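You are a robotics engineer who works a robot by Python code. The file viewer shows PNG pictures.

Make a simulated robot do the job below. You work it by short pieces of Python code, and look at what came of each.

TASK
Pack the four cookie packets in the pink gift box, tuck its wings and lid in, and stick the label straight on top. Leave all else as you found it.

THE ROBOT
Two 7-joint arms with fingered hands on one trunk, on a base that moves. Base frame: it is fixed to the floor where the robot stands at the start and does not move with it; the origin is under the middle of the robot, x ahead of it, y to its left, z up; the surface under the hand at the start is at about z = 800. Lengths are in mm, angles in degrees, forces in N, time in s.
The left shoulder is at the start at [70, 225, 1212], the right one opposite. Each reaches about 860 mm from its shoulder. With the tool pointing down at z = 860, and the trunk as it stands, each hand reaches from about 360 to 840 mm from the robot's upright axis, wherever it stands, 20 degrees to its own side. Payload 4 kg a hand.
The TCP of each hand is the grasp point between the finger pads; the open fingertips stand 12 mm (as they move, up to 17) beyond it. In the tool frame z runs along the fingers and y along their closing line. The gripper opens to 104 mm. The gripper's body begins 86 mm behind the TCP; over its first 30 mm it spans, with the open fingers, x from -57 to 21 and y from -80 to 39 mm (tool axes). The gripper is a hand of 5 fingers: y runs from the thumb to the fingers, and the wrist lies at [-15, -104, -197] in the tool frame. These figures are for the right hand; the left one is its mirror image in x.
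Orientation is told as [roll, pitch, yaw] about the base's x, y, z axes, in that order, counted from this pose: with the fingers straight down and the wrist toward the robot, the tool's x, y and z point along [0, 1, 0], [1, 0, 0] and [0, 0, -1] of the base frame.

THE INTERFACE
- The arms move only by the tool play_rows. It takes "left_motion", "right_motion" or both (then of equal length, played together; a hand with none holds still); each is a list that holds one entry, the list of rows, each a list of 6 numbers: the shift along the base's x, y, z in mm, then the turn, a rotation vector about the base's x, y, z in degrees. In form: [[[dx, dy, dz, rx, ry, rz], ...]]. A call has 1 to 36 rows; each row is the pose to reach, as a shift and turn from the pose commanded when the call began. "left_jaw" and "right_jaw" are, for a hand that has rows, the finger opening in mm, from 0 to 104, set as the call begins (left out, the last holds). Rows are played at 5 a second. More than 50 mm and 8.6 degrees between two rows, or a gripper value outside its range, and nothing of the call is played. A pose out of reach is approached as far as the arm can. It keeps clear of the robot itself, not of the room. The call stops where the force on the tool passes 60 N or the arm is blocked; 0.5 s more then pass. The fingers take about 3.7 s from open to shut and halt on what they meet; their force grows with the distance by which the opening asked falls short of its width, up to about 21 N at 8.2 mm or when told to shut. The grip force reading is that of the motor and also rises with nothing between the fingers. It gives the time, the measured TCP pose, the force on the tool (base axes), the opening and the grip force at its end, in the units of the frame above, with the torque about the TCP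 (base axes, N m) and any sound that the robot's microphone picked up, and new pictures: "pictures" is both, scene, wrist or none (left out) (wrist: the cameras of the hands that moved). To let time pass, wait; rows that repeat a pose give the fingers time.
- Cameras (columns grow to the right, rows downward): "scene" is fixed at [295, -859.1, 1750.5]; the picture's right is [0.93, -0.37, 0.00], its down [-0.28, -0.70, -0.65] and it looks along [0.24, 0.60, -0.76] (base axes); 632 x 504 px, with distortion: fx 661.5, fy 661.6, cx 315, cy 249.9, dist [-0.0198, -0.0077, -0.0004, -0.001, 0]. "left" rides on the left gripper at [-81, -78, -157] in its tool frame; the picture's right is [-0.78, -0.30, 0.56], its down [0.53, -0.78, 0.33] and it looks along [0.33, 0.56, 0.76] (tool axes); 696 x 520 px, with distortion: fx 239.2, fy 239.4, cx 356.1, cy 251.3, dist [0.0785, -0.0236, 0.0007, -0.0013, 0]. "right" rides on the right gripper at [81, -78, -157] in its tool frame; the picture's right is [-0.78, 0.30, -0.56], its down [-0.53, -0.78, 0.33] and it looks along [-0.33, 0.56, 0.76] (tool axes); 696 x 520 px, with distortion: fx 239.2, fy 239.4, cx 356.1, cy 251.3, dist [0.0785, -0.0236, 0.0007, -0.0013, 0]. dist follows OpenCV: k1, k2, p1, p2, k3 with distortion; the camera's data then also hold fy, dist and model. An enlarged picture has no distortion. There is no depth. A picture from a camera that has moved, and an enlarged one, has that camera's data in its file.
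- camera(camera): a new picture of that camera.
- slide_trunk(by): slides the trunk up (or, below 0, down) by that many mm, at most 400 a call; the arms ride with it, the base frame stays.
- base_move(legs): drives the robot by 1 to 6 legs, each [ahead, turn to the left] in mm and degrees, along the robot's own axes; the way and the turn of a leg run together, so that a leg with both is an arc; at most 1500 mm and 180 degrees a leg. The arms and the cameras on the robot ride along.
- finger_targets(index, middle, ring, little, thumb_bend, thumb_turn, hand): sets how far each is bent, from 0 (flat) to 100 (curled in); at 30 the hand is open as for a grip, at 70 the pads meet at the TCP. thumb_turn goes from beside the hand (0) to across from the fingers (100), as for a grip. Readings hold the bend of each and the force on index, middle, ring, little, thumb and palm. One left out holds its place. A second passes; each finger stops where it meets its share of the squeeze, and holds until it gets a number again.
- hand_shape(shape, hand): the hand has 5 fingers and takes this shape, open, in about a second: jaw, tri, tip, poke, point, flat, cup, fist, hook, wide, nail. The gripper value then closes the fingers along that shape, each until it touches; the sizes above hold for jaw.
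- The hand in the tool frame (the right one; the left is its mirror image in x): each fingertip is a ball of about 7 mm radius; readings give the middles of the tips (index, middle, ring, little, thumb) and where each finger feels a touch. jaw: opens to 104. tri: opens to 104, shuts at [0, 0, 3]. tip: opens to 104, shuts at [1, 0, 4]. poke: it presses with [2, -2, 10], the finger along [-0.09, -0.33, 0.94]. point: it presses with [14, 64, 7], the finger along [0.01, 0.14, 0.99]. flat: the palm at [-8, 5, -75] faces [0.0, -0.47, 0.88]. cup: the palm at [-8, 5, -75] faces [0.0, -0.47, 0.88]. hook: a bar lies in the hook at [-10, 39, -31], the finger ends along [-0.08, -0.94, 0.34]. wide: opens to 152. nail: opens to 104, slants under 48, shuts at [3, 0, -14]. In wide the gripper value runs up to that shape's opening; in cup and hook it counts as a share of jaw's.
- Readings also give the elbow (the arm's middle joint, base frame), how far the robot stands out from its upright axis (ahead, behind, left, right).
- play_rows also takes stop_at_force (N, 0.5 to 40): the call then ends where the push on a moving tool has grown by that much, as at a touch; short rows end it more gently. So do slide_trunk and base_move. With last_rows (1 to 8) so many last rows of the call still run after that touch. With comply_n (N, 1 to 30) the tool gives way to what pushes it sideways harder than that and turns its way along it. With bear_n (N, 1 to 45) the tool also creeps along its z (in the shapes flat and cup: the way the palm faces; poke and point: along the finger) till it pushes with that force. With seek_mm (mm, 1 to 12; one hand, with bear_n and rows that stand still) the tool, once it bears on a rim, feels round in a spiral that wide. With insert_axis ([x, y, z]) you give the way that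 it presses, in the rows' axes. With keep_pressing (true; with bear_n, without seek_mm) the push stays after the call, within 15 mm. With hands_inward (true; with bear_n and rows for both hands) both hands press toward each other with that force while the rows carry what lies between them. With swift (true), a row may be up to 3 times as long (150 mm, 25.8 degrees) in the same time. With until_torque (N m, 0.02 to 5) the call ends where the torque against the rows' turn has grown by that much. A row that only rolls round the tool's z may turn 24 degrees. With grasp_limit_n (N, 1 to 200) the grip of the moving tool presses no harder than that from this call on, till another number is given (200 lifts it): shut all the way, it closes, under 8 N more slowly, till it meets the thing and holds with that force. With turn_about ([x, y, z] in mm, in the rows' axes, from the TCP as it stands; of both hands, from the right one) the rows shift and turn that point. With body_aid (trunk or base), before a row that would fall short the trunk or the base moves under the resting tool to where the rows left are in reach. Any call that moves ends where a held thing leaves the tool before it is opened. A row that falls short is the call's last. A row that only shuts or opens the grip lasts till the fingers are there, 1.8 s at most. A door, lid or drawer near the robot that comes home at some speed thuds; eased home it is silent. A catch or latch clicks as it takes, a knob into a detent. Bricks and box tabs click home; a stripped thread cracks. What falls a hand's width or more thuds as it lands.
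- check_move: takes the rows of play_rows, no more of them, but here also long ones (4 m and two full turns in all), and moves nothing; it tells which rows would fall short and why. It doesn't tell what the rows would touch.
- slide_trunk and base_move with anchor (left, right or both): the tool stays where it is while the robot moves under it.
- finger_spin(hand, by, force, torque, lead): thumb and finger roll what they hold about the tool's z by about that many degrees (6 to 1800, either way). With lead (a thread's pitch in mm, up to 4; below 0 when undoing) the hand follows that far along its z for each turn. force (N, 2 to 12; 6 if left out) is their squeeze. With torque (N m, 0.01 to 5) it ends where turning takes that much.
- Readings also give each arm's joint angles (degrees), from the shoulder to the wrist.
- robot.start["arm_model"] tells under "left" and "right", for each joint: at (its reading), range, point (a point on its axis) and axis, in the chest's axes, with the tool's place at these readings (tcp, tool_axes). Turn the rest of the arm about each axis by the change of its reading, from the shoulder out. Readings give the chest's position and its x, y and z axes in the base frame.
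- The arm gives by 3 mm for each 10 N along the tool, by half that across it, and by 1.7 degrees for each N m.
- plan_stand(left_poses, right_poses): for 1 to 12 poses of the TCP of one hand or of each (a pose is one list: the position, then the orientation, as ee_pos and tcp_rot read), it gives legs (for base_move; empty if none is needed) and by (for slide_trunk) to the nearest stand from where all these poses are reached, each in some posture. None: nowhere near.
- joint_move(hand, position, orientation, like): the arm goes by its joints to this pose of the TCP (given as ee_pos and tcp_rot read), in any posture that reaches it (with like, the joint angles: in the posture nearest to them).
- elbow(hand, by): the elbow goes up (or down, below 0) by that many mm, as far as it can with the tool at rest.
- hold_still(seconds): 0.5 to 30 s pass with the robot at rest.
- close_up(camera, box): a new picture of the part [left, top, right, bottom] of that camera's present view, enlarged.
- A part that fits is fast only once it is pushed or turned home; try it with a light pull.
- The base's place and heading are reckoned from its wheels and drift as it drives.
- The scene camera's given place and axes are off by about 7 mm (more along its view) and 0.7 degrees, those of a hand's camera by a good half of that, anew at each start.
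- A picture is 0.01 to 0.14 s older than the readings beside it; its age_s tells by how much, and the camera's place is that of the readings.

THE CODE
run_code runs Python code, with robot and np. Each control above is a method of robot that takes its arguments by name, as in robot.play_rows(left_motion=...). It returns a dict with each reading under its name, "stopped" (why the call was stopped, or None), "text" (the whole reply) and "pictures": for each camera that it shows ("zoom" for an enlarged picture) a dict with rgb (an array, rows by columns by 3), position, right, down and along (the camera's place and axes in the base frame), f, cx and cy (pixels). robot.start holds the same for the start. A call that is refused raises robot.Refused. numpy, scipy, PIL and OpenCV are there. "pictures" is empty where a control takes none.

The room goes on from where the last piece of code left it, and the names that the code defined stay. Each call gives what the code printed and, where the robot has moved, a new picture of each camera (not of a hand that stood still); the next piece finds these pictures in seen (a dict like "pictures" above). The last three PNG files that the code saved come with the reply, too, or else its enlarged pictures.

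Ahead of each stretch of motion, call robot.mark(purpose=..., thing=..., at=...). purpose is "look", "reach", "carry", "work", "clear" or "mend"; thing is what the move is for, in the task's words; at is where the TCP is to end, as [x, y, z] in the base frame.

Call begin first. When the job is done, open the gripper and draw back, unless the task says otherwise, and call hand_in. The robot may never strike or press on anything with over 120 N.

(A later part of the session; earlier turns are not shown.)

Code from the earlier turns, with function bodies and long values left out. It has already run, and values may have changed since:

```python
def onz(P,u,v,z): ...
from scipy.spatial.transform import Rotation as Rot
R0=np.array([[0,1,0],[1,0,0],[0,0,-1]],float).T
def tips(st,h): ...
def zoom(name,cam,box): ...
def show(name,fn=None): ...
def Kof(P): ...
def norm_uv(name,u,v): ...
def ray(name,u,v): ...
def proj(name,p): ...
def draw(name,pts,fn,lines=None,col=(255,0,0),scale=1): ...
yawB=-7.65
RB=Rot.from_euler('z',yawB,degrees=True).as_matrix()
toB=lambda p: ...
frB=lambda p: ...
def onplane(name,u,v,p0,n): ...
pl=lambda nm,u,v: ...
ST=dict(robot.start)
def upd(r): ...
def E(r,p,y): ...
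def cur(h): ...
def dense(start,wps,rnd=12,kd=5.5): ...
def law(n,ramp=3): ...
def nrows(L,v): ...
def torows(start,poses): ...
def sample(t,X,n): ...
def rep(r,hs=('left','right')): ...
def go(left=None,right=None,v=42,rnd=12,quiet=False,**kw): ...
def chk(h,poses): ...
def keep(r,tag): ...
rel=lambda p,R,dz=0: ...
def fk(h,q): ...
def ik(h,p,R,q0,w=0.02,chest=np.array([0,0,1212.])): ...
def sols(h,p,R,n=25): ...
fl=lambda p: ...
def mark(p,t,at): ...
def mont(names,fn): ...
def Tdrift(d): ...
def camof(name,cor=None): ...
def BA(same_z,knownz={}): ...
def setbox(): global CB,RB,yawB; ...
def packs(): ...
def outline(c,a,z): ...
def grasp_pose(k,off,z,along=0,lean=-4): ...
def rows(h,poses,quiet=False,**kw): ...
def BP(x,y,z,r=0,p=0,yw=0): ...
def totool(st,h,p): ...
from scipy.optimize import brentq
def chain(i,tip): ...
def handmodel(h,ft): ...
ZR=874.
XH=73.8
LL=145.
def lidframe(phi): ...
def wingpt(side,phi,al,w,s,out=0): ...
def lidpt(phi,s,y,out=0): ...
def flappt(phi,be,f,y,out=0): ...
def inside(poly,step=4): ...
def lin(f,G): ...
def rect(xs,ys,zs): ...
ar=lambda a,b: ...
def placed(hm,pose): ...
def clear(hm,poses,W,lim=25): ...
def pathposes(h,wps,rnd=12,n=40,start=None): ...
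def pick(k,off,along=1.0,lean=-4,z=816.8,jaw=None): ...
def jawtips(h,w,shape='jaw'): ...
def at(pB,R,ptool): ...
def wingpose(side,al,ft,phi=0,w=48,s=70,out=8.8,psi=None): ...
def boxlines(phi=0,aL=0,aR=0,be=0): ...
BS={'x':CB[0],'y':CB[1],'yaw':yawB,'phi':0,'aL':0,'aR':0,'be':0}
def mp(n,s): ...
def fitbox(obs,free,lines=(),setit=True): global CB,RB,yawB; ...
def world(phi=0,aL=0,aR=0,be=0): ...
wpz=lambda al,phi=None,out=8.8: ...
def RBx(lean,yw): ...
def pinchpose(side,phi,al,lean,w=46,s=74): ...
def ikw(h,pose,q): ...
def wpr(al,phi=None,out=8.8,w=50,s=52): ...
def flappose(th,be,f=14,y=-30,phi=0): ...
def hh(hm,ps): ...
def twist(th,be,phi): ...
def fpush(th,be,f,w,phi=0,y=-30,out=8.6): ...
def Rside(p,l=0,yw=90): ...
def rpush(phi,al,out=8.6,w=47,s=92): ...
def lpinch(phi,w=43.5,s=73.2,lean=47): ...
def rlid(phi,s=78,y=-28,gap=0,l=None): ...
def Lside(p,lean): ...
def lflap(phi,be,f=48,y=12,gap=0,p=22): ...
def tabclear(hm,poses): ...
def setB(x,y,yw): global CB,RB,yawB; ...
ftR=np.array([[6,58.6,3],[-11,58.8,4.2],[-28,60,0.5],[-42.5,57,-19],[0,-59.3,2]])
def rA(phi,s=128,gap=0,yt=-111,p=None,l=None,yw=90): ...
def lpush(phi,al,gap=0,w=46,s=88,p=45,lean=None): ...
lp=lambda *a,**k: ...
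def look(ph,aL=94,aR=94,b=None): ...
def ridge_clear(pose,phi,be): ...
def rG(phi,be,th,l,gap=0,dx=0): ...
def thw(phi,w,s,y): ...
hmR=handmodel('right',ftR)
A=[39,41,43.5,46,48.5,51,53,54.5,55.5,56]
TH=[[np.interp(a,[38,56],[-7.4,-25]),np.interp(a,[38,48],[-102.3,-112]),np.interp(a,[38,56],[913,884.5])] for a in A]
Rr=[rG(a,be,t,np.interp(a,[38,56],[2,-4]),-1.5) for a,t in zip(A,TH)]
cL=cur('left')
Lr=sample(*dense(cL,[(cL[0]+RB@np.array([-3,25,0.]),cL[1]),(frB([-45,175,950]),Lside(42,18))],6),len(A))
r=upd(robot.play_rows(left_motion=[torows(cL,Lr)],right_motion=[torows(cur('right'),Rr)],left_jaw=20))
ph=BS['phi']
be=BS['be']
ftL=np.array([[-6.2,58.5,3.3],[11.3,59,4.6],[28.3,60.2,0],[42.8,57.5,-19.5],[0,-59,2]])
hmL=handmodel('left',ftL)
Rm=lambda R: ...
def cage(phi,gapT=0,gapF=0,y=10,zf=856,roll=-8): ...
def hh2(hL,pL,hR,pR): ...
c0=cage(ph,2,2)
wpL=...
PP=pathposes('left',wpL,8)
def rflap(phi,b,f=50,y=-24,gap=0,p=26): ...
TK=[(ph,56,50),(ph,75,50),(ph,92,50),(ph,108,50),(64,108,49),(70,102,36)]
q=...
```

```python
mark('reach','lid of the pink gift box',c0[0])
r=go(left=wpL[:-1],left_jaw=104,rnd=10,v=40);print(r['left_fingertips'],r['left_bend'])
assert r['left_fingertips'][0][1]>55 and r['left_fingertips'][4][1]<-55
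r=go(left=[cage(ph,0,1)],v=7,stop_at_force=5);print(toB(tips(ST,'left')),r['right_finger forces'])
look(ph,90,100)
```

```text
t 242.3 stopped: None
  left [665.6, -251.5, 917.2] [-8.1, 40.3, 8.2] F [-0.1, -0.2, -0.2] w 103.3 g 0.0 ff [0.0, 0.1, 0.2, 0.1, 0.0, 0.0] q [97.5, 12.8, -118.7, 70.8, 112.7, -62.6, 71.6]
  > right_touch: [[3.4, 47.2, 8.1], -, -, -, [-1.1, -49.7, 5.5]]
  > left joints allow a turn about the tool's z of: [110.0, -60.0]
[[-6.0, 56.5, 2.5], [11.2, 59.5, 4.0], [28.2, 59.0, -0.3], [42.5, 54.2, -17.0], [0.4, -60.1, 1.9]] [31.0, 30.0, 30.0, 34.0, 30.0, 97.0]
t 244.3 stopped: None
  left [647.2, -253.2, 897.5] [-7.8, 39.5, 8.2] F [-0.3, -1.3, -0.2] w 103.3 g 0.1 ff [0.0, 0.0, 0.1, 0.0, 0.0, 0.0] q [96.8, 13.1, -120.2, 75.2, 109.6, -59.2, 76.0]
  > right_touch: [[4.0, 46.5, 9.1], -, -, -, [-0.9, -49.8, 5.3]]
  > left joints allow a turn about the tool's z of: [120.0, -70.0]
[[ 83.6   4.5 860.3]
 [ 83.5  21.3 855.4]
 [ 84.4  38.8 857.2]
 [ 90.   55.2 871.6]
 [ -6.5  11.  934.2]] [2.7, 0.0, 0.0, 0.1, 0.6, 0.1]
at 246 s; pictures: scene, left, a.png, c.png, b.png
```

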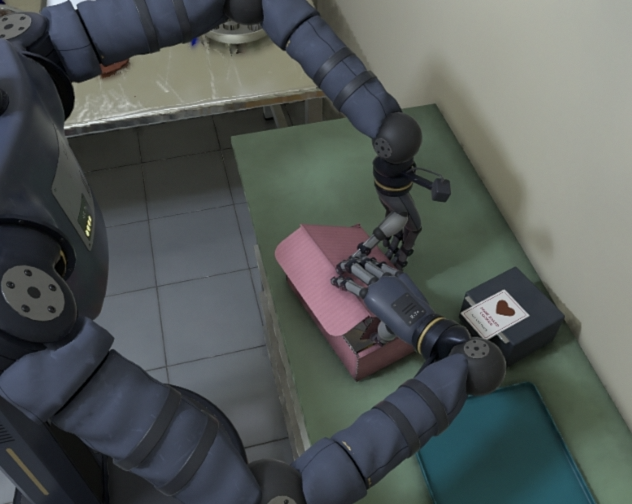

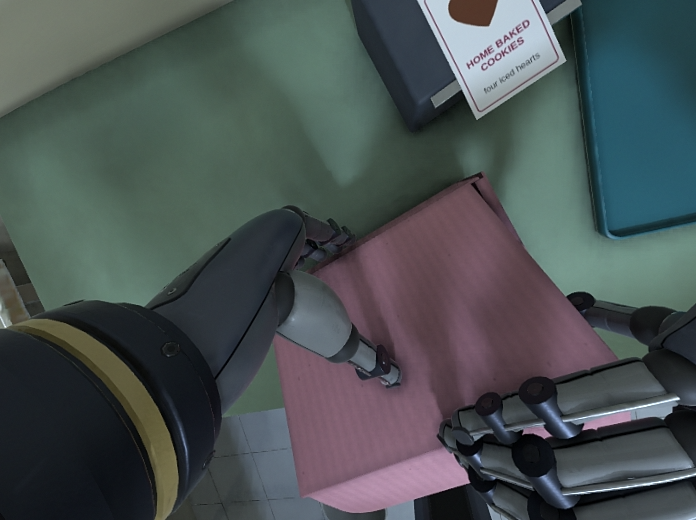

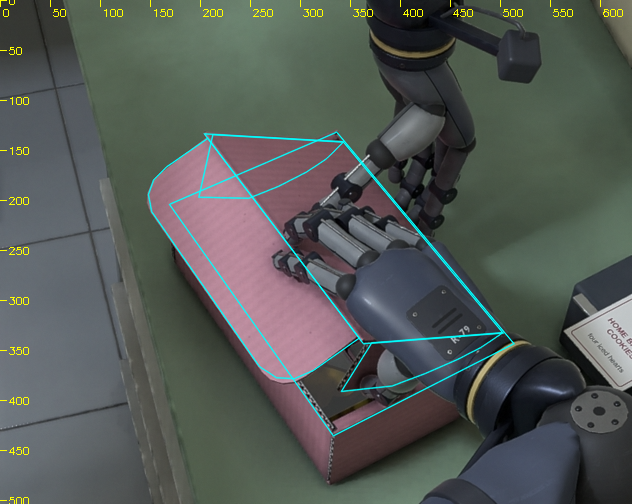

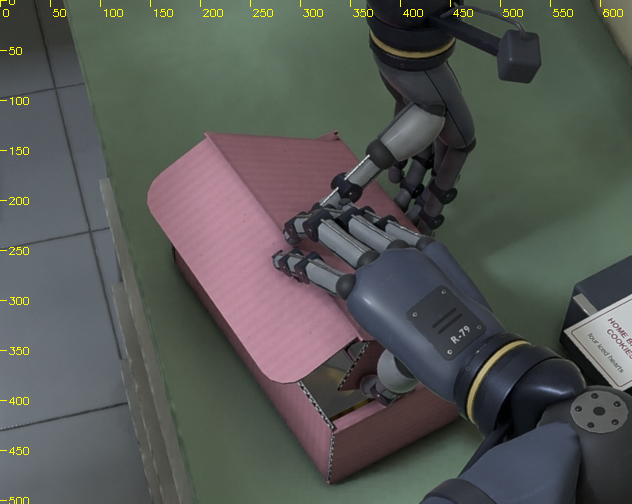

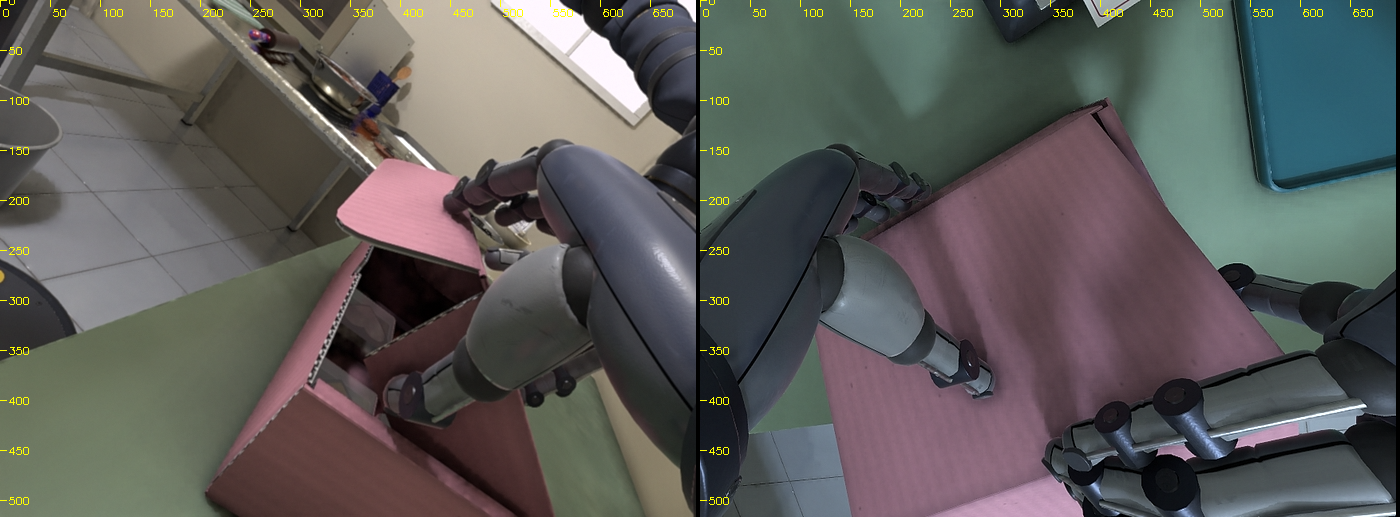

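```python
keep(seen,'15')
def rflap(phi,b,f=50,y=-28,gap=0,p=28):
    l=-np.clip(phi+b-90,6,74)
    pp,R=at(flappt(phi,b,f,y,8.6),Rside(p,l,90),ftR[0]);e,n=lidframe(phi+b)
    P=toB(placed(hmR,(pp,R)));Q=P-lidpt(phi,LL,0);m=(Q@e<64)&(Q@e>-3)&(np.abs(P[:,1])<100)
    return pp+RB@(n*((Q@(-n)-hmR[0][:,3]-1.3)[m].min()-gap)),R
for a,b,f in TK:
    ps=rflap(a,b,f);print(a,b,clear(hmR,[ps],world(a,90,90,b),12),tabclear(hmR,[ps]))
cR=cur('right');cL=cur('left')
wpR=[(cR[0]+RB@np.array([0,-8,8.]),cR[1]),at([-75,-26,968],Rside(30,-12,94),ftR[0]),rflap(ph-2,50,48,gap=7)]
chk('right',wpR+[rflap(*t) for t in TK])
mark('reach','lid flap of the pink gift box',wpR[-1][0])
b_=sample(*dense(cR,wpR,6),9);d=RB@np.array([-1.2,0,-1.8])
r=upd(robot.play_rows(right_motion=[torows(cR,b_)],left_motion=[[fl(np.r_[d*min(1,(i+1)/2),0,0,0]) for i in range(9)]]));rep(r)
print(toB(tips(ST,'left')),toB(tips(ST,'right')))
look(ph-1,90,90)
```

```text
58.431241868802914 56 {'lid': (11.7, 'ring2', 0), 'flap': (0.1, 'middle2', 0)} (83.1, 'thumb2', 0)
58.431241868802914 75 {'walls': (10.7, 'thumb2', 0), 'lid': (11.7, 'ring2', 0), 'flap': (0.1, 'middle2', 0)} (79.2, 'thumb2', 0)
58.431241868802914 92 {'lid': (11.7, 'ring2', 0), 'flap': (0.1, 'middle2', 0)} (60.9, 'cam', 0)
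58.431241868802914 108 {'lid': (11.2, 'ring2', 0), 'flap': (0.1, 'middle2', 0)} (27.7, 'cam', 0)
64 108 {'walls': (7.2, 'thumb2', 0), 'lid': (9.4, 'ring2', 0), 'flap': (0.0, 'middle2', 0)} (14.7, 'cam', 0)
70 102 {'walls': (6.7, 'thumb2', 0), 'lid': (1.6, 'ring2', 0), 'flap': (0.1, 'middle2', 0)} (13.6, 'cam', 0)
every row is in reach
right fingertips at the last pose, as now bent (base frame): [[541.0, -315.0, 889.0], [538.0, -308.0, 906.0], [541.0, -308.0, 923.0], [531.0, -321.0, 942.0], [599.0, -402.0, 880.0]]
t 250.2 stopped: None
  left [646.3, -253.3, 895.9] [-7.8, 39.8, 8.2] F [0.8, -0.3, 2.0] w 103.3 g 0.0 ff [0.1, 0.0, 0.1, 0.0, 2.3, 0.0] q [96.6, 13.0, -120.1, 75.1, 109.6, -59.3, 75.8]
  right [535.5, -361.6, 933.1] [-18.8, -26.9, 107.0] F [0.4, 0.2, -0.7] w 97.5 g 0.1 ff [0.0, 0.0, 0.0, 0.0, 0.0, 0.0] q [32.9, 48.3, -39.6, 101.2, -61.9, 70.1, 89.6]
  > left_touch: [-, -, -, -, [0.8, -59.1, 8.2]]
  > left joints allow a turn about the tool's z of: [120.0, -70.0]
  > right joints allow a turn about the tool's z of: [60.0, -350.0]
[[ 82.5   4.5 858.5]
 [ 82.4  21.4 853.6]
 [ 83.3  38.8 855.4]
 [ 89.   55.2 869.7]
 [ -5.3  11.  933.4]] [[ -96.   -30.4  952.7]
 [ -81.6  -27.   960.1]
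 [ -65.7  -26.8  967.1]
 [ -57.   -39.2  986.7]
 [ -76.1 -131.3  905. ]]
at 252 s; pictures: scene, right, a.png, c.png, b.png
```

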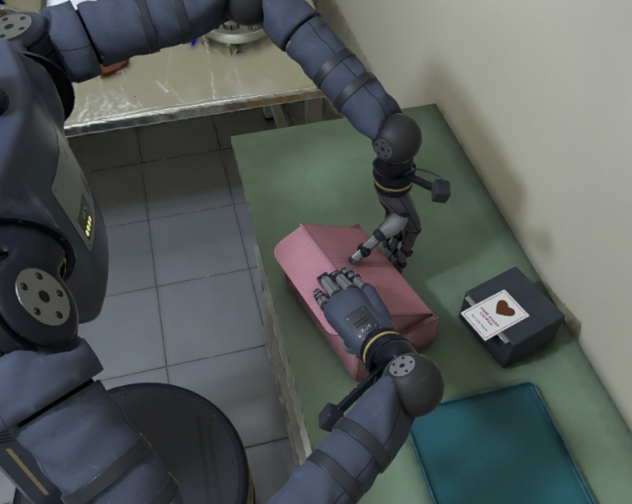

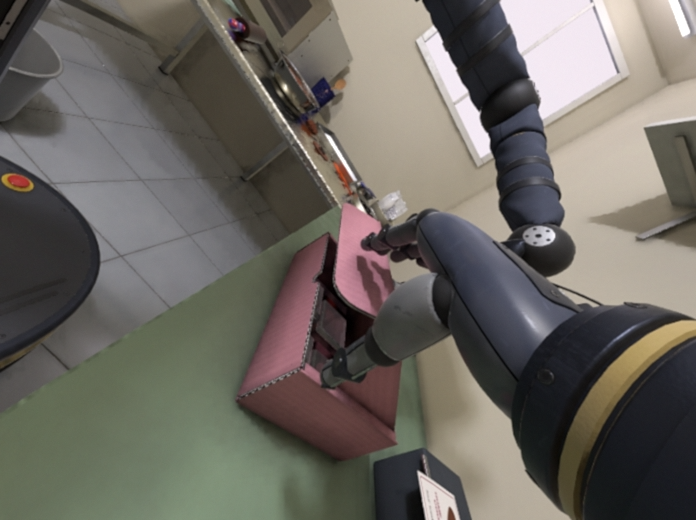

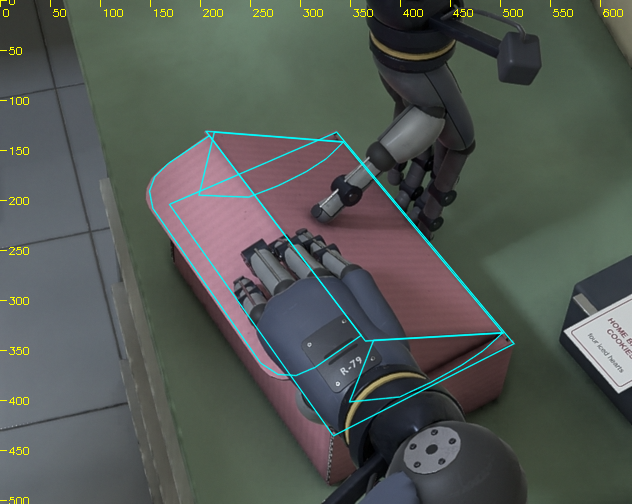

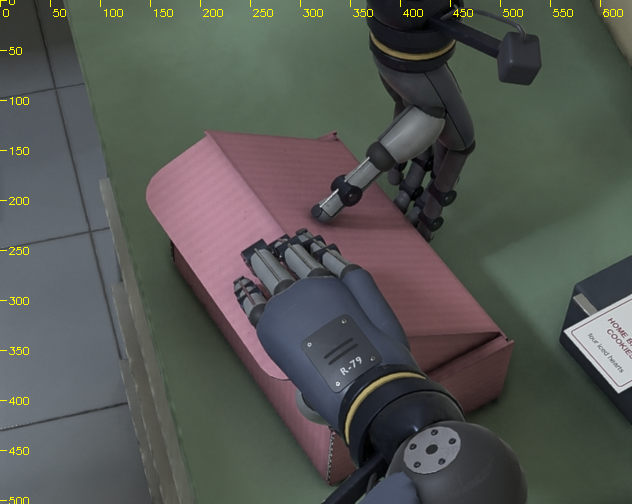

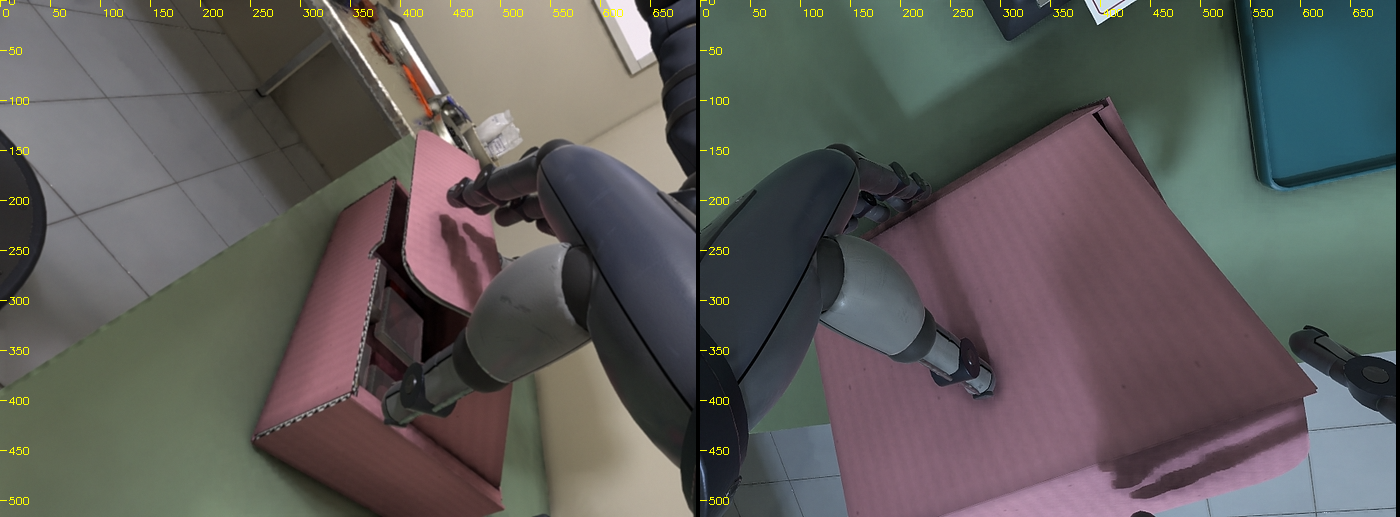

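```python
def rflap(phi,b,f=50,y=-27,gap=0,p=28):
    l=-np.clip(phi+b-84,6,75)
    pp,R=at(flappt(phi,b,f,y,8.6),Rside(p,l,90),ftR[0]);e,n=lidframe(phi+b)
    P=toB(placed(hmR,(pp,R)));Q=P-lidpt(phi,LL,0);m=(Q@e<64)&(Q@e>-3)&(np.abs(P[:,1])<100)
    return pp+RB@(n*((Q@(-n)-hmR[0][:,3]-1.3)[m].min()-gap)),R
ph=58
mark('work','lid flap of the pink gift box',rflap(ph,108,54)[0])
r=go(right=[rflap(ph,b,53) for b in (54,68,82,96,107)],v=26,rnd=2);rep(r,['left'])
print(toB(tips(ST,'right')))
look(ph,90,90,107)
```

```text
t 256.0 stopped: None
  right [574.1, -356.5, 901.5] [-76.6, -7.1, 125.5] F [-3.1, 0.2, 0.2] w 96.3 g 0.1 ff [3.2, 0.0, 0.0, 0.0, 0.0, 0.0] q [8.1, 38.8, -21.5, 99.2, -59.3, 60.2, 19.3]
  > left_touch: [[-4.9, 52.1, 6.5], [11.2, 55.2, 7.9], -, -, [0.0, -55.0, 8.7]]
  > right_touch: [[6.3, 54.9, 7.7], -, -, -, -]
  > right joints allow a turn about the tool's z of: [180.0, -120.0]
t 256.0 stopped: None
  left [646.6, -253.3, 895.8] [-7.7, 39.5, 8.4] F [2.5, 0.7, 0.5] w 93.6 g 0.1 ff [0.7, 0.8, 0.1, 0.1, 1.4, 0.1] q [96.7, 13.0, -120.2, 75.2, 109.5, -59.2, 76.1]
  > left_touch: [[-4.9, 52.1, 6.5], [11.2, 55.2, 7.9], -, -, [0.0, -55.0, 8.7]]
  > right_touch: [[6.3, 54.9, 7.7], -, -, -, -]
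  > right joints allow a turn about the tool's z of: [180.0, -120.0]
[[ -70.8  -29.5  902. ]
 [ -67.1  -27.5  918.6]
 [ -64.7  -27.3  935.8]
 [ -76.7  -39.7  953.5]
 [ -17.5 -131.8  894.3]]
at 258 s; pictures: scene, right, left, a.png, c.png, b.png
```

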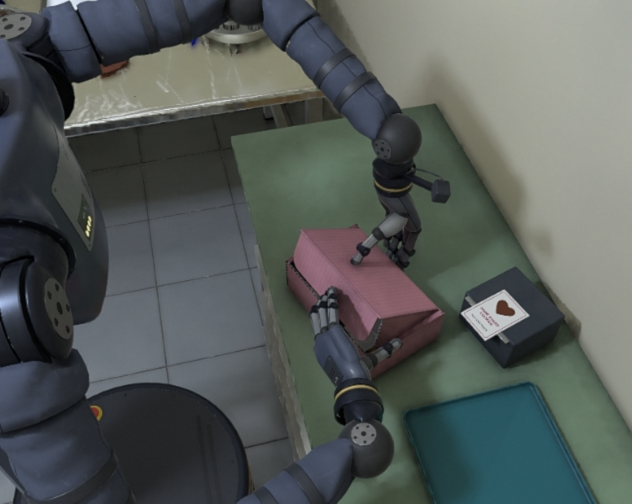

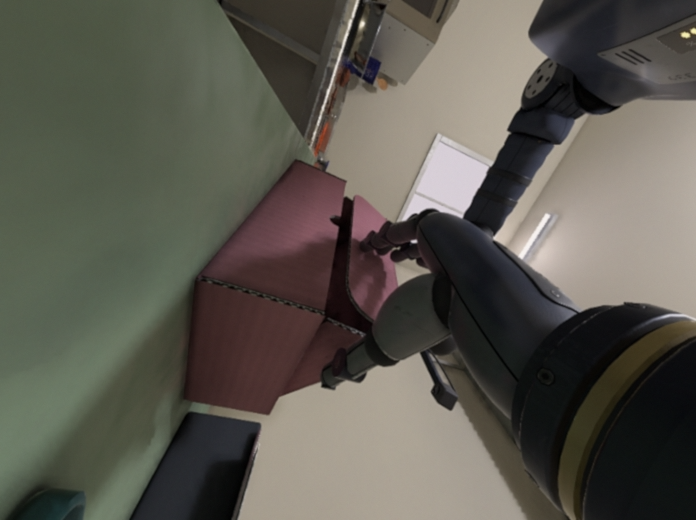

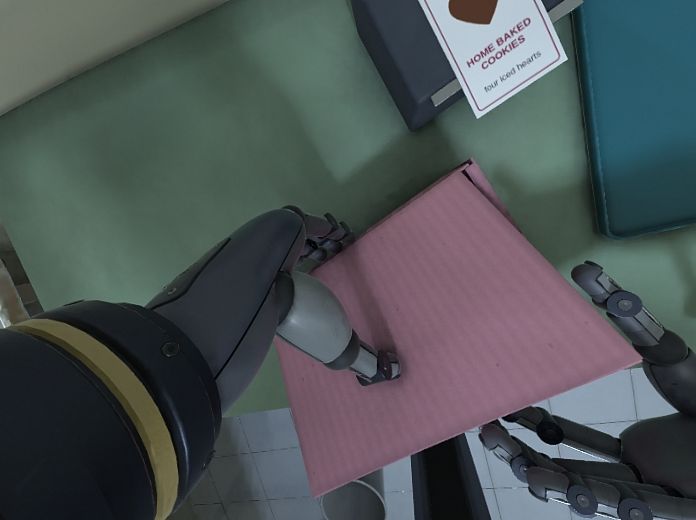

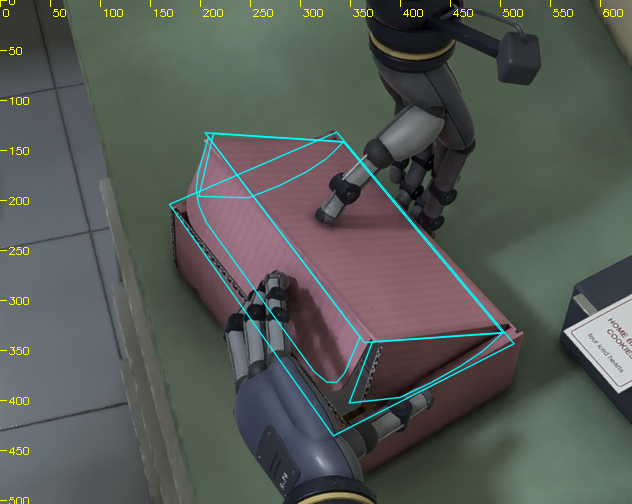

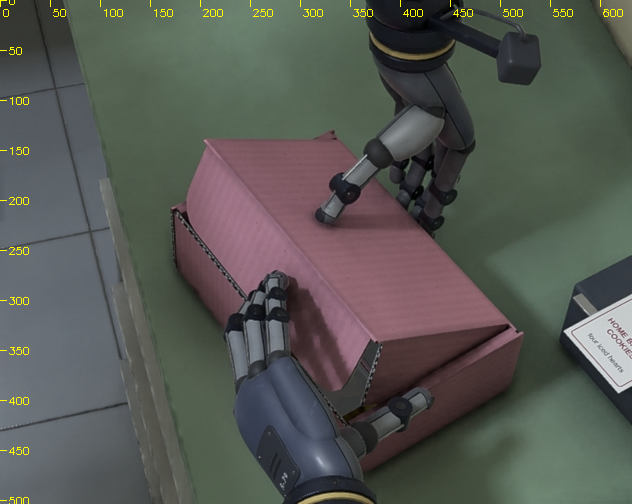

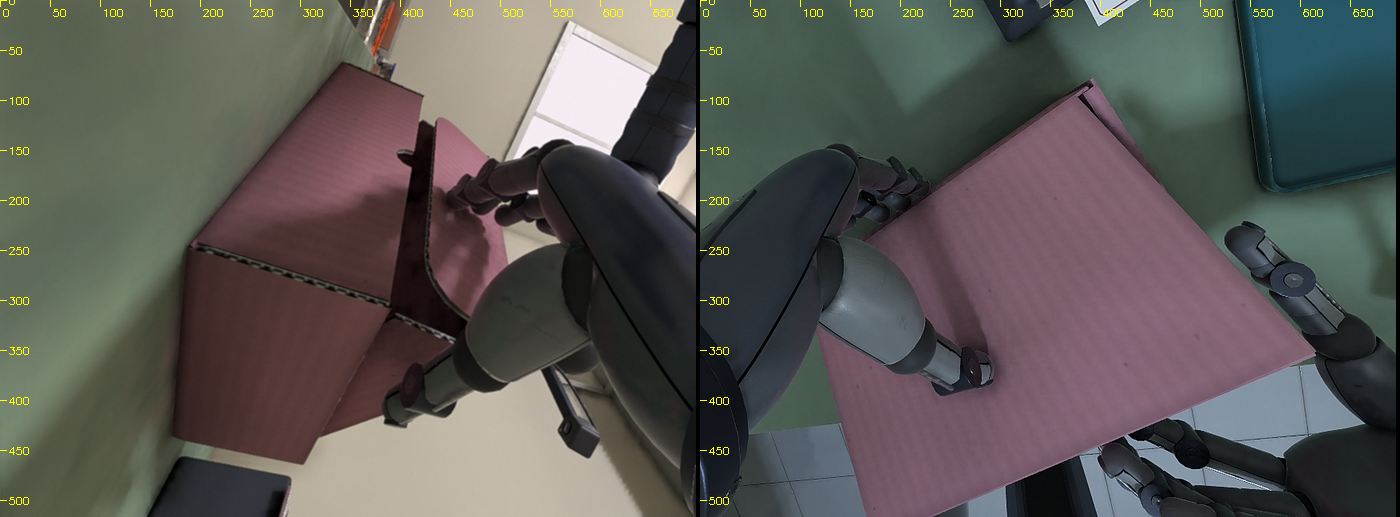

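```python
s=fitbox([('BLo','b',333,131),('BRo','b',523,335),('FLo','b',171,208),('cR','b',382,341),('cL','b',205,140),('FRo','c',392,306),('FRb','c',189,244),('FLo','c',424,97),('BRo','c',303,464),('BRo','a',393,79),('cR','a',615,354)],['x','y','yaw','phi','be'],lines=[('flap','c',429,200)])
print(toB(tips(ST,'left')),toB(tips(ST,'right')),flappt(BS['phi'],BS['be'],63,0),ST['left_fingertips'],ST['left_bend'])
```

```text
{'x': 613.7, 'y': -270.9, 'yaw': 11.9, 'phi': 59.0, 'aL': 92.0, 'aR': 102.1, 'be': 106.5} [1.2 2.6 1.2 0.4 0.4 1.5 1.5 1.1 2.6 2.3 2.2 0. ]
[[ 78.9   2.  857.5]
 [ 79.3  18.2 853.3]
 [ 80.8  35.8 855.6]
 [ 89.4  52.6 869.4]
 [ -8.3  13.4 929.5]] [[ -77.7  -22.8  902. ]
 [ -73.9  -21.   918.6]
 [ -71.5  -20.9  935.8]
 [ -84.3  -32.6  953.5]
 [ -31.  -128.2  894.3]] [-66.3   0.  887.6] [[-5.6, 57.9, 2.7], [11.0, 60.1, 4.1], [28.2, 59.0, -0.3], [43.2, 56.1, -18.0], [0.5, -55.6, 2.1]] [30.0, 30.0, 30.0, 32.0, 38.0, 97.0]
at 258 s; pictures: none, as the robot has not moved
```

```python
zoom('b1','scene',[275,225,380,310]);show('b1','a.png');zoom('c1','right',[290,170,410,350]);show('c1','b.png')
```

```text
at 260 s; pictures: a.png, b.png
```

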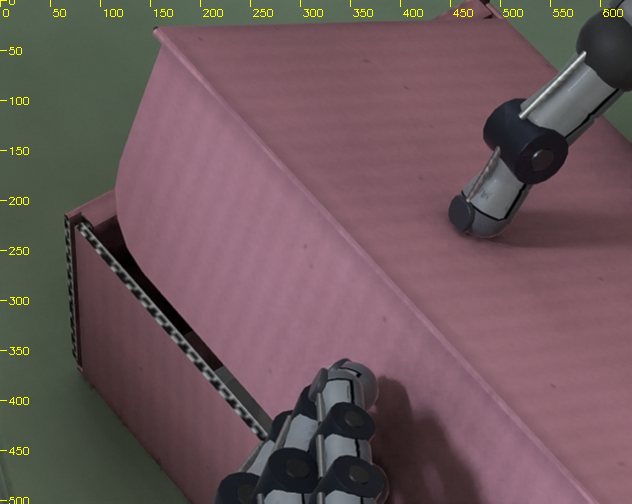

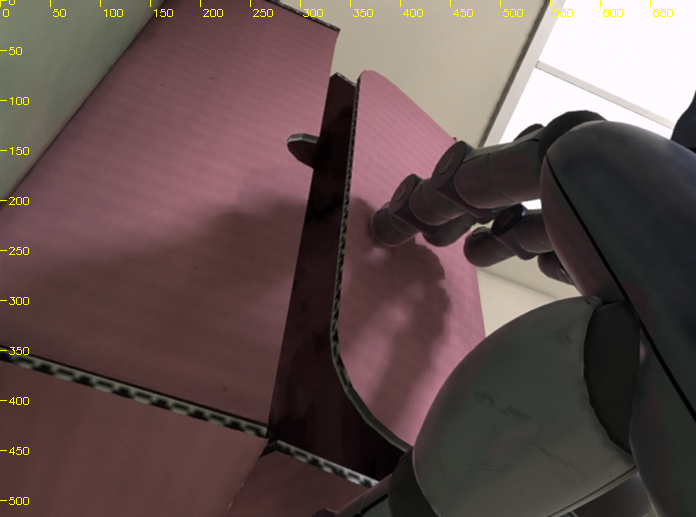

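```python
print('wall inner',toB(onz('b1',200,352,875)),'outer',toB(onz('b1',200,365,875)))
for z in (886,889): print('flap outer edge',toB(onz('b1',200,342,z)),toB(onz('b1',260,406,z)))
print('crease',toB(onz('b1',300,186,950)))
```

```text
wall inner [-72.9  49.8 875. ] outer [-75.4  46.1 875. ]
flap outer edge [-75.6  45.6 886. ] [-73.9  18.6 886. ]
flap outer edge [-76.8  43.7 889. ] [-75.2  16.7 889. ]
crease [-52.4  32.8 950. ]
at 260 s; pictures: none, as the robot has not moved
```

```python
dR_=RB@np.array([9,0,-1.5]);dL_=RB@np.array([0,-8,0.])
r=upd(robot.play_rows(right_motion=[[fl(np.r_[dR_*u,0,0,0]) for u in (.15,.45,.8,1)]],left_motion=[[fl(np.r_[dL_*u,0,0,0]) for u in (.25,.6,.9,1)]]));rep(r)
zoom('b1','scene',[275,225,380,310]);show('b1','a.png');zoom('b','scene',[250,165,450,390]);draw('b',None,'c.png',boxlines(59,90,90,108))
```

```text
t 263.4 stopped: None
  left [648.9, -259.3, 896.6] [-7.7, 39.5, 8.2] F [2.4, 3.8, 1.0] w 92.0 g 0.0 ff [0.7, 1.5, 0.1, 0.0, 1.9, 0.1] q [94.5, 12.7, -116.8, 73.5, 106.8, -61.5, 76.4]
  right [581.3, -356.1, 901.9] [-76.7, -7.0, 125.7] F [-3.1, -1.3, 1.4] w 98.5 g 0.0 ff [1.4, 2.7, 0.1, 0.0, 0.1, 0.0] q [9.8, 37.9, -22.3, 97.5, -59.5, 60.7, 19.3]
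  > left_touch: [[-5.4, 53.9, 7.1], [10.7, 55.0, 6.7], -, -, [1.3, -55.7, 8.6]]
  > right_touch: [[7.5, 57.5, 8.2], [-7.5, 59.9, 9.9], -, -, -]
  > left joints allow a turn about the tool's z of: [120.0, -60.0]
  > right joints allow a turn about the tool's z of: [180.0, -120.0]
at 264 s; pictures: scene, right, left, a.png, c.png
```

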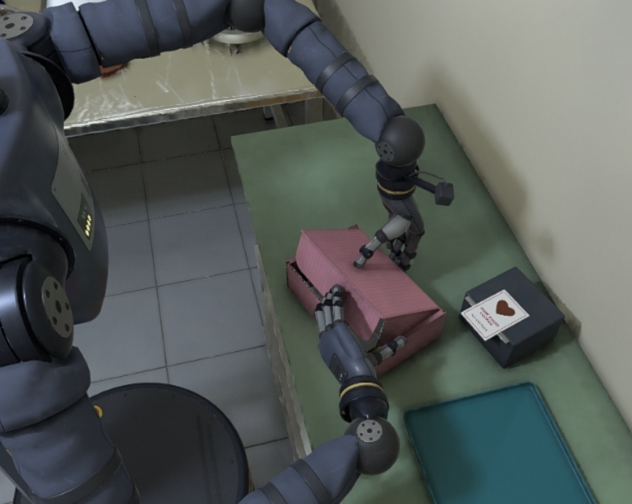

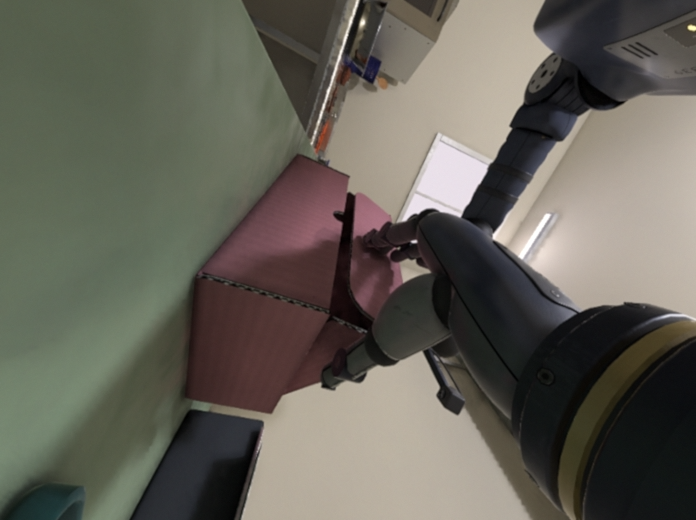

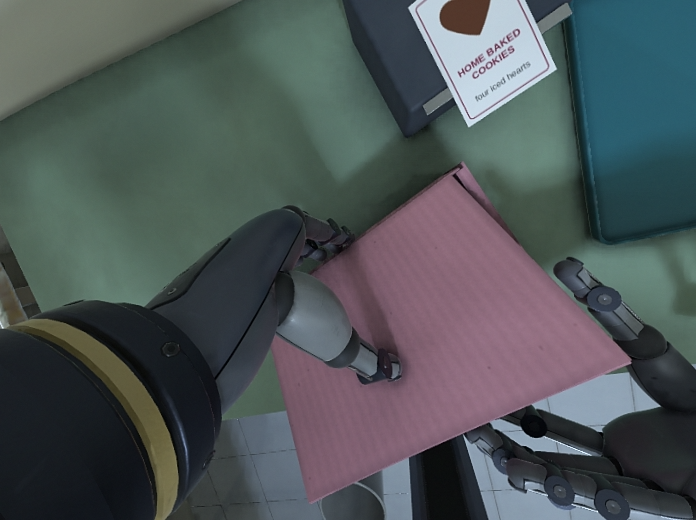

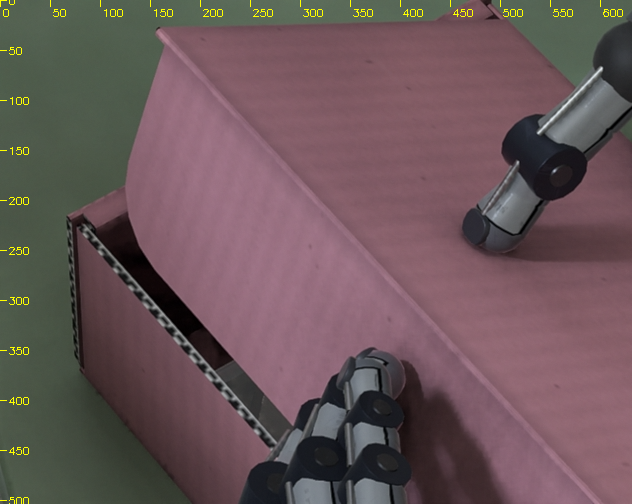

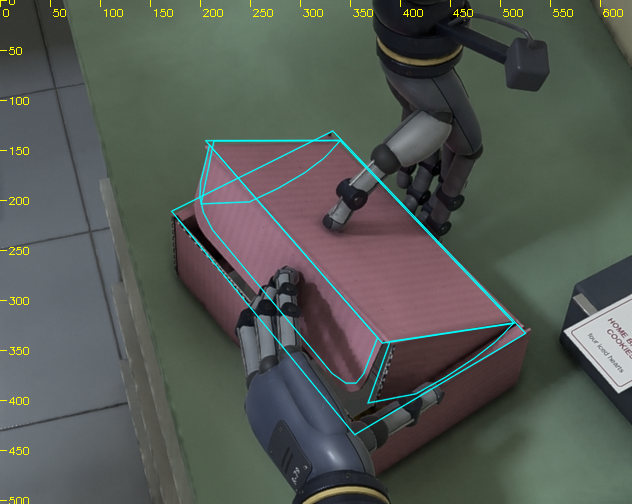

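```python
print('wall inner',toB(onz('b1',200,347,875)),'flap',toB(onz('b1',200,317,887)))
cL,cR=cur('left'),cur('right');tl=toB(tips(ST,'left'));tr=toB(tips(ST,'right'));print(tl[[0,1,4]],tr[[0,1,4]])
def about(pose,pivB,deg):
    R=Rot.from_rotvec(-RB[:,1]*deg,degrees=True);pv=frB(pivB);return pv+R.apply(pose[0]-pv),R*pose[1]
piv=(tl[0]+tl[1])/2;H=np.array([XH,0,ZR]);m_=(tr[0]+tr[1])/2
Lr=[];Rr=[]
for push,a in [(2,0),(4,0.5),(5,2),(5,4),(5,6),(5,7.5),(5,8.3)]:
    Lr.append(about(cL,piv,a));d=E(0,-min(a,7),0).apply(m_+[push,0,-0.25*push]-H)+H-m_;Rr.append((cR[0]+RB@d,cR[1]))
print(d)
mark('work','lid and flap of the pink gift box',Lr[-1][0])
r=upd(robot.play_rows(left_motion=[torows(cL,Lr)],right_motion=[torows(cR,Rr)],stop_at_force=10));rep(r)
print(toB(tips(ST,'left'))[[0,1,4]],toB(tips(ST,'right'))[[0,1,4]])
zoom('b1','scene',[275,225,380,310]);show('b1','a.png');zoom('c1','right',[290,150,430,380]);show('c1','b.png')
```

```text
wall inner [-72.   51.3 875. ] flap [-71.3  52.2 887. ]
[[ 80.1  -5.4 858. ]
 [ 79.2  11.6 855.4]
 [ -7.3   7.2 930.3]] [[ -72.1  -21.6  903. ]
 [ -66.7  -21.3  918.6]
 [ -23.7 -129.2  894.8]]
[  1.7   0.  -18.4]
t 267.0 stopped: None
  left [646.1, -261.6, 891.5] [-7.4, 31.5, 8.7] F [6.3, 1.5, 3.4] w 92.3 g 0.1 ff [2.5, 1.1, 0.0, 0.0, 4.4, 0.0] q [97.1, 13.0, -119.3, 81.6, 96.5, -57.3, 87.7]
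  right [581.1, -353.6, 882.7] [-76.6, -6.9, 126.0] F [-5.6, -2.5, -1.9] w 98.1 g 0.1 ff [0.0, 5.3, 1.2, 0.0, 0.1, 0.0] q [9.7, 36.5, -23.0, 94.4, -59.5, 61.9, 16.2]
  > left_touch: [[-6.3, 53.2, 5.8], [11.2, 54.9, 6.6], -, -, [3.5, -58.1, 7.4]]
  > right_touch: [-, [-14.8, 61.8, 11.0], [-28.3, 57.4, 5.6], -, -]
  > left joints allow a turn about the tool's z of: [130.0, -80.0]
  > right joints allow a turn about the tool's z of: [180.0, -120.0]
[[ 81.3  -6.3 859.1]
 [ 81.3  10.  856.6]
 [-13.9   3.3 919.5]] [[ -70.5  -21.3  883.2]
 [ -67.3  -18.2  898.6]
 [ -23.  -128.   875.3]]
at 268 s; pictures: scene, right, left, a.png, b.png
```

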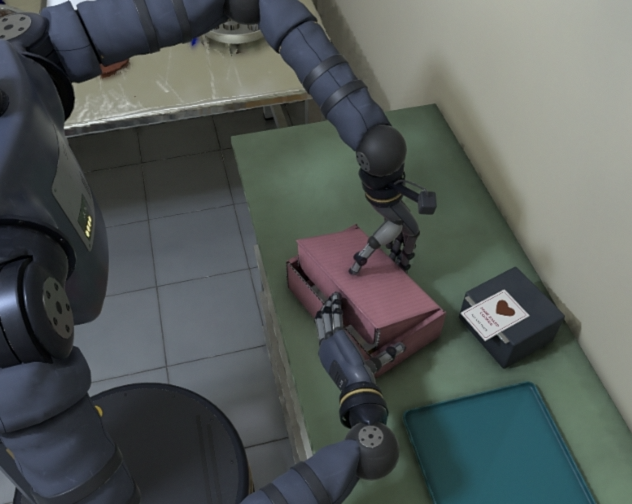

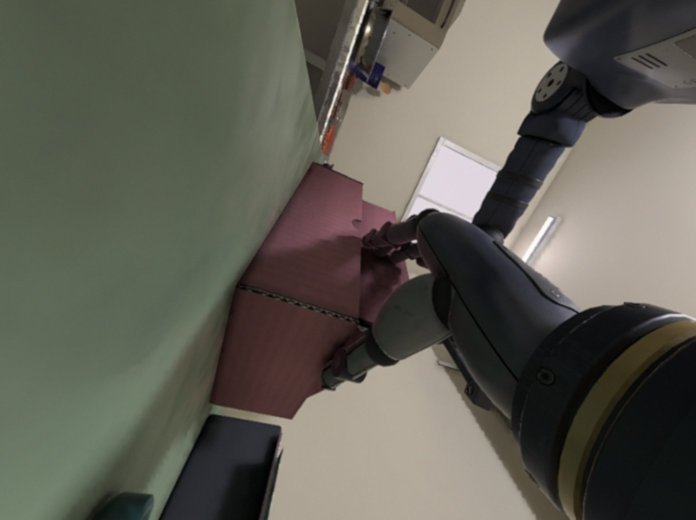

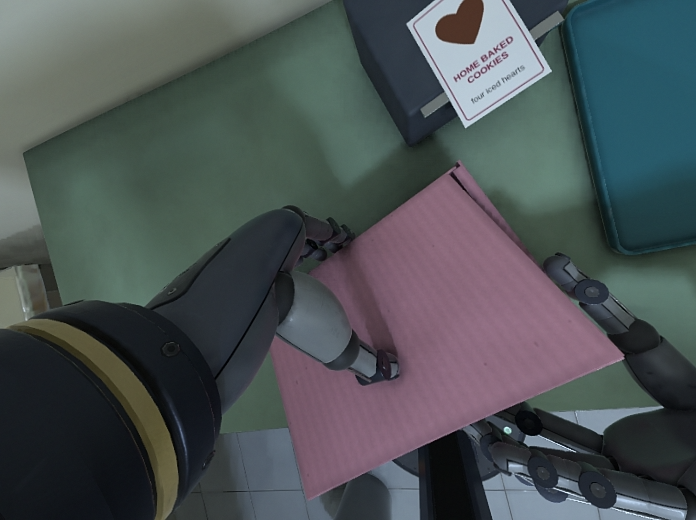

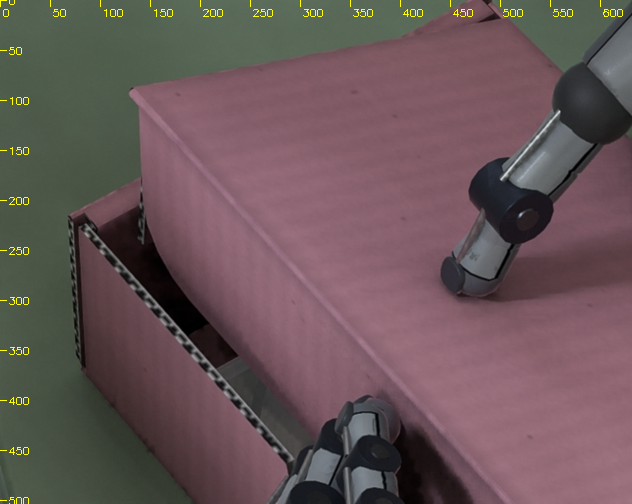

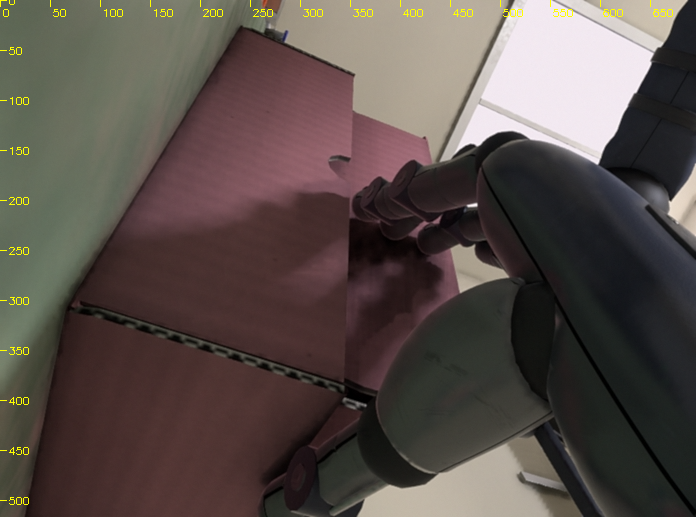

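```python
cL,cR=cur('left'),cur('right');tl=toB(tips(ST,'left'));piv=(tl[0]+tl[1])/2
Lr=[about(cL,piv,a) for a in (1,3,5,7,8)];Rr=[(cR[0]+RB@np.array([x,0,z]),cR[1]) for x,z in [(-1,-0.5),(-3.5,-1),(-6,-1),(-9,-1),(-12,-1)]]
r=upd(robot.play_rows(left_motion=[torows(cL,Lr)],right_motion=[torows(cR,Rr)],stop_at_force=10));rep(r)
print(toB(tips(ST,'left'))[[0,1,4]],toB(tips(ST,'right'))[[0,1,4]])
zoom('b1','scene',[275,225,380,310]);show('b1','a.png');zoom('c1','right',[290,150,430,380]);show('c1','b.png')
```

```text
t 271.6 stopped: None
  left [639.1, -262.8, 884.6] [-6.7, 23.5, 8.9] F [3.8, 2.5, 3.6] w 94.1 g 0.1 ff [0.0, 0.3, 0.0, 0.0, 4.8, 0.1] q [97.8, 12.5, -120.4, 88.4, 83.4, -56.9, 100.2]
  right [571.6, -357.4, 881.5] [-76.5, -6.8, 125.6] F [-2.9, -1.0, -0.7] w 102.5 g 0.1 ff [0.0, 2.7, 0.1, 0.0, 0.0, 0.0] q [7.5, 37.7, -22.2, 96.4, -59.2, 61.0, 15.9]
  > left_touch: [-, -, -, -, [2.0, -57.1, 7.9]]
  > right_touch: [-, [-17.0, 61.1, 11.4], -, -, -]
  > left joints allow a turn about the tool's z of: [150.0, -90.0]
  > right joints allow a turn about the tool's z of: [180.0, -120.0]
[[ 82.1  -6.3 858.8]
 [ 78.6  10.2 856.7]
 [-23.7   3.8 905. ]] [[ -80.2  -22.9  881.9]
 [ -75.   -21.   899.3]
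 [ -33.5 -129.9  874.2]]
at 273 s; pictures: scene, right, left, a.png, b.png
```

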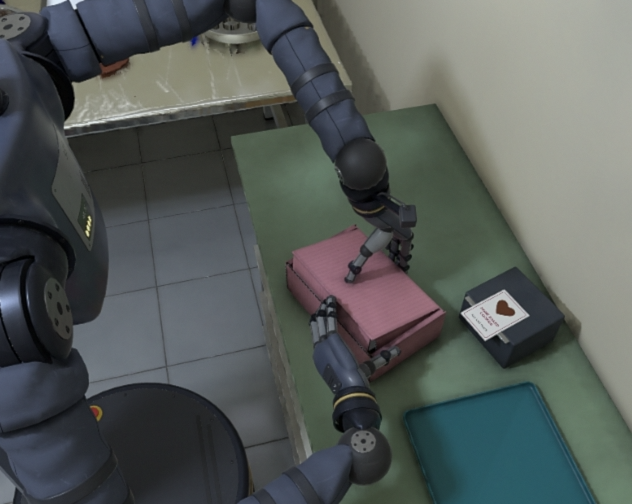

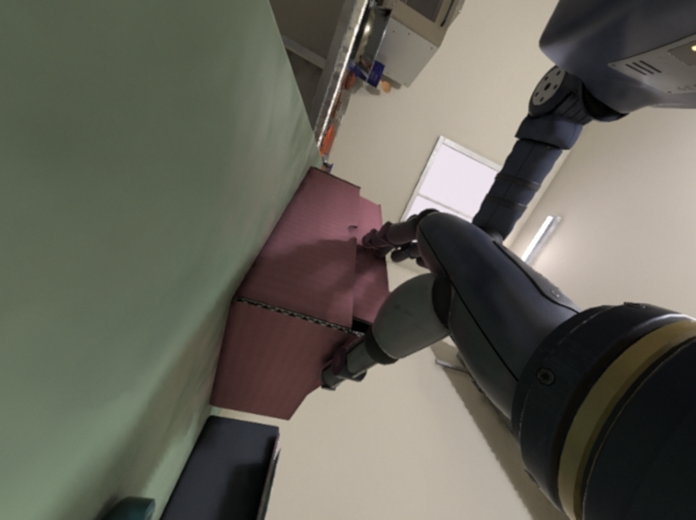

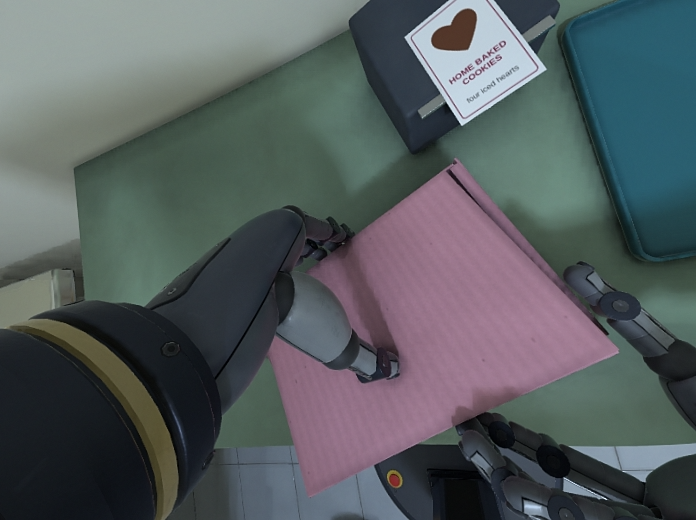

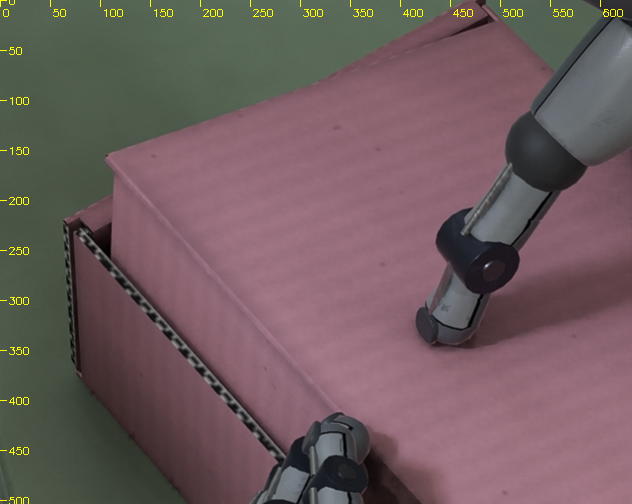

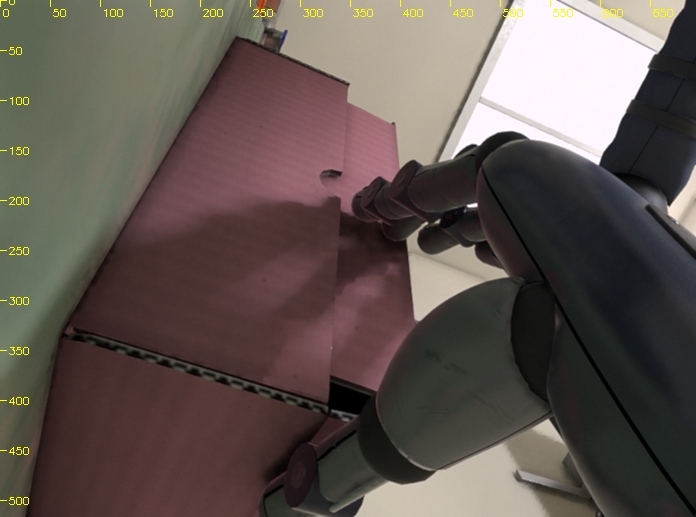

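```python
cL,cR=cur('left'),cur('right');tl=toB(tips(ST,'left'));piv=(tl[0]+tl[1])/2
A=(1.5,4,6.5,9,10.5,11.5,12.3,13,13.7)
Lr=[(lambda p:(p[0]+RB[:,0]*a*0.3,p[1]))(about(cL,piv,a)) for a in A];Rr=[(cR[0]+RB@np.array([-22,-16,6.])*u,cR[1]) for u in law(len(A))]
mark('work','lid of the pink gift box',Lr[-1][0])
r=upd(robot.play_rows(left_motion=[torows(cL,Lr)],right_motion=[torows(cR,Rr)],stop_at_force=9));rep(r)
print(toB(tips(ST,'left'))[[0,1,4]])
zoom('b','scene',[270,215,460,385]);show('b','a.png');zoom('c1','right',[200,150,430,420]);show('c1','b.png')
```

```text
t 275.8 stopped: stopped in row 9 (left hand): the force on the tool changed by as much as was asked; the commanded pose now lies on the row's line, as far along as the tool got
  left [637.4, -264.5, 874.5] [-6.1, 11.1, 8.9] F [0.0, -0.5, 2.3] w 92.5 g 0.1 ff [0.0, 0.1, 0.1, 0.1, 1.5, 0.1] q [93.9, 12.8, -116.5, 95.7, 62.3, -66.0, 113.9]
  right [554.1, -376.7, 888.5] [-76.5, -7.1, 125.4] F [0.2, 0.7, 0.0] w 103.0 g 0.0 ff [0.0, 0.0, 0.0, 0.0, 0.0, 0.0] q [3.8, 41.2, -18.9, 99.7, -56.6, 61.4, 16.0]
  > left_touch: [-, -, -, -, [2.4, -57.1, 8.4]]
  > left joints allow a turn about the tool's z of: [60.0, -120.0]
  > right joints allow a turn about the tool's z of: [190.0, -120.0]
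  > stopped in row 9 (left hand): the force on the tool changed by as much as was asked; the commanded pose now lies on the row's line, as far along as the tool got
[[ 80.   -8.2 861. ]
 [ 81.4   8.7 858.4]
 [-30.7   3.4 884.4]]
at 277 s; pictures: scene, right, left, a.png, b.png
```

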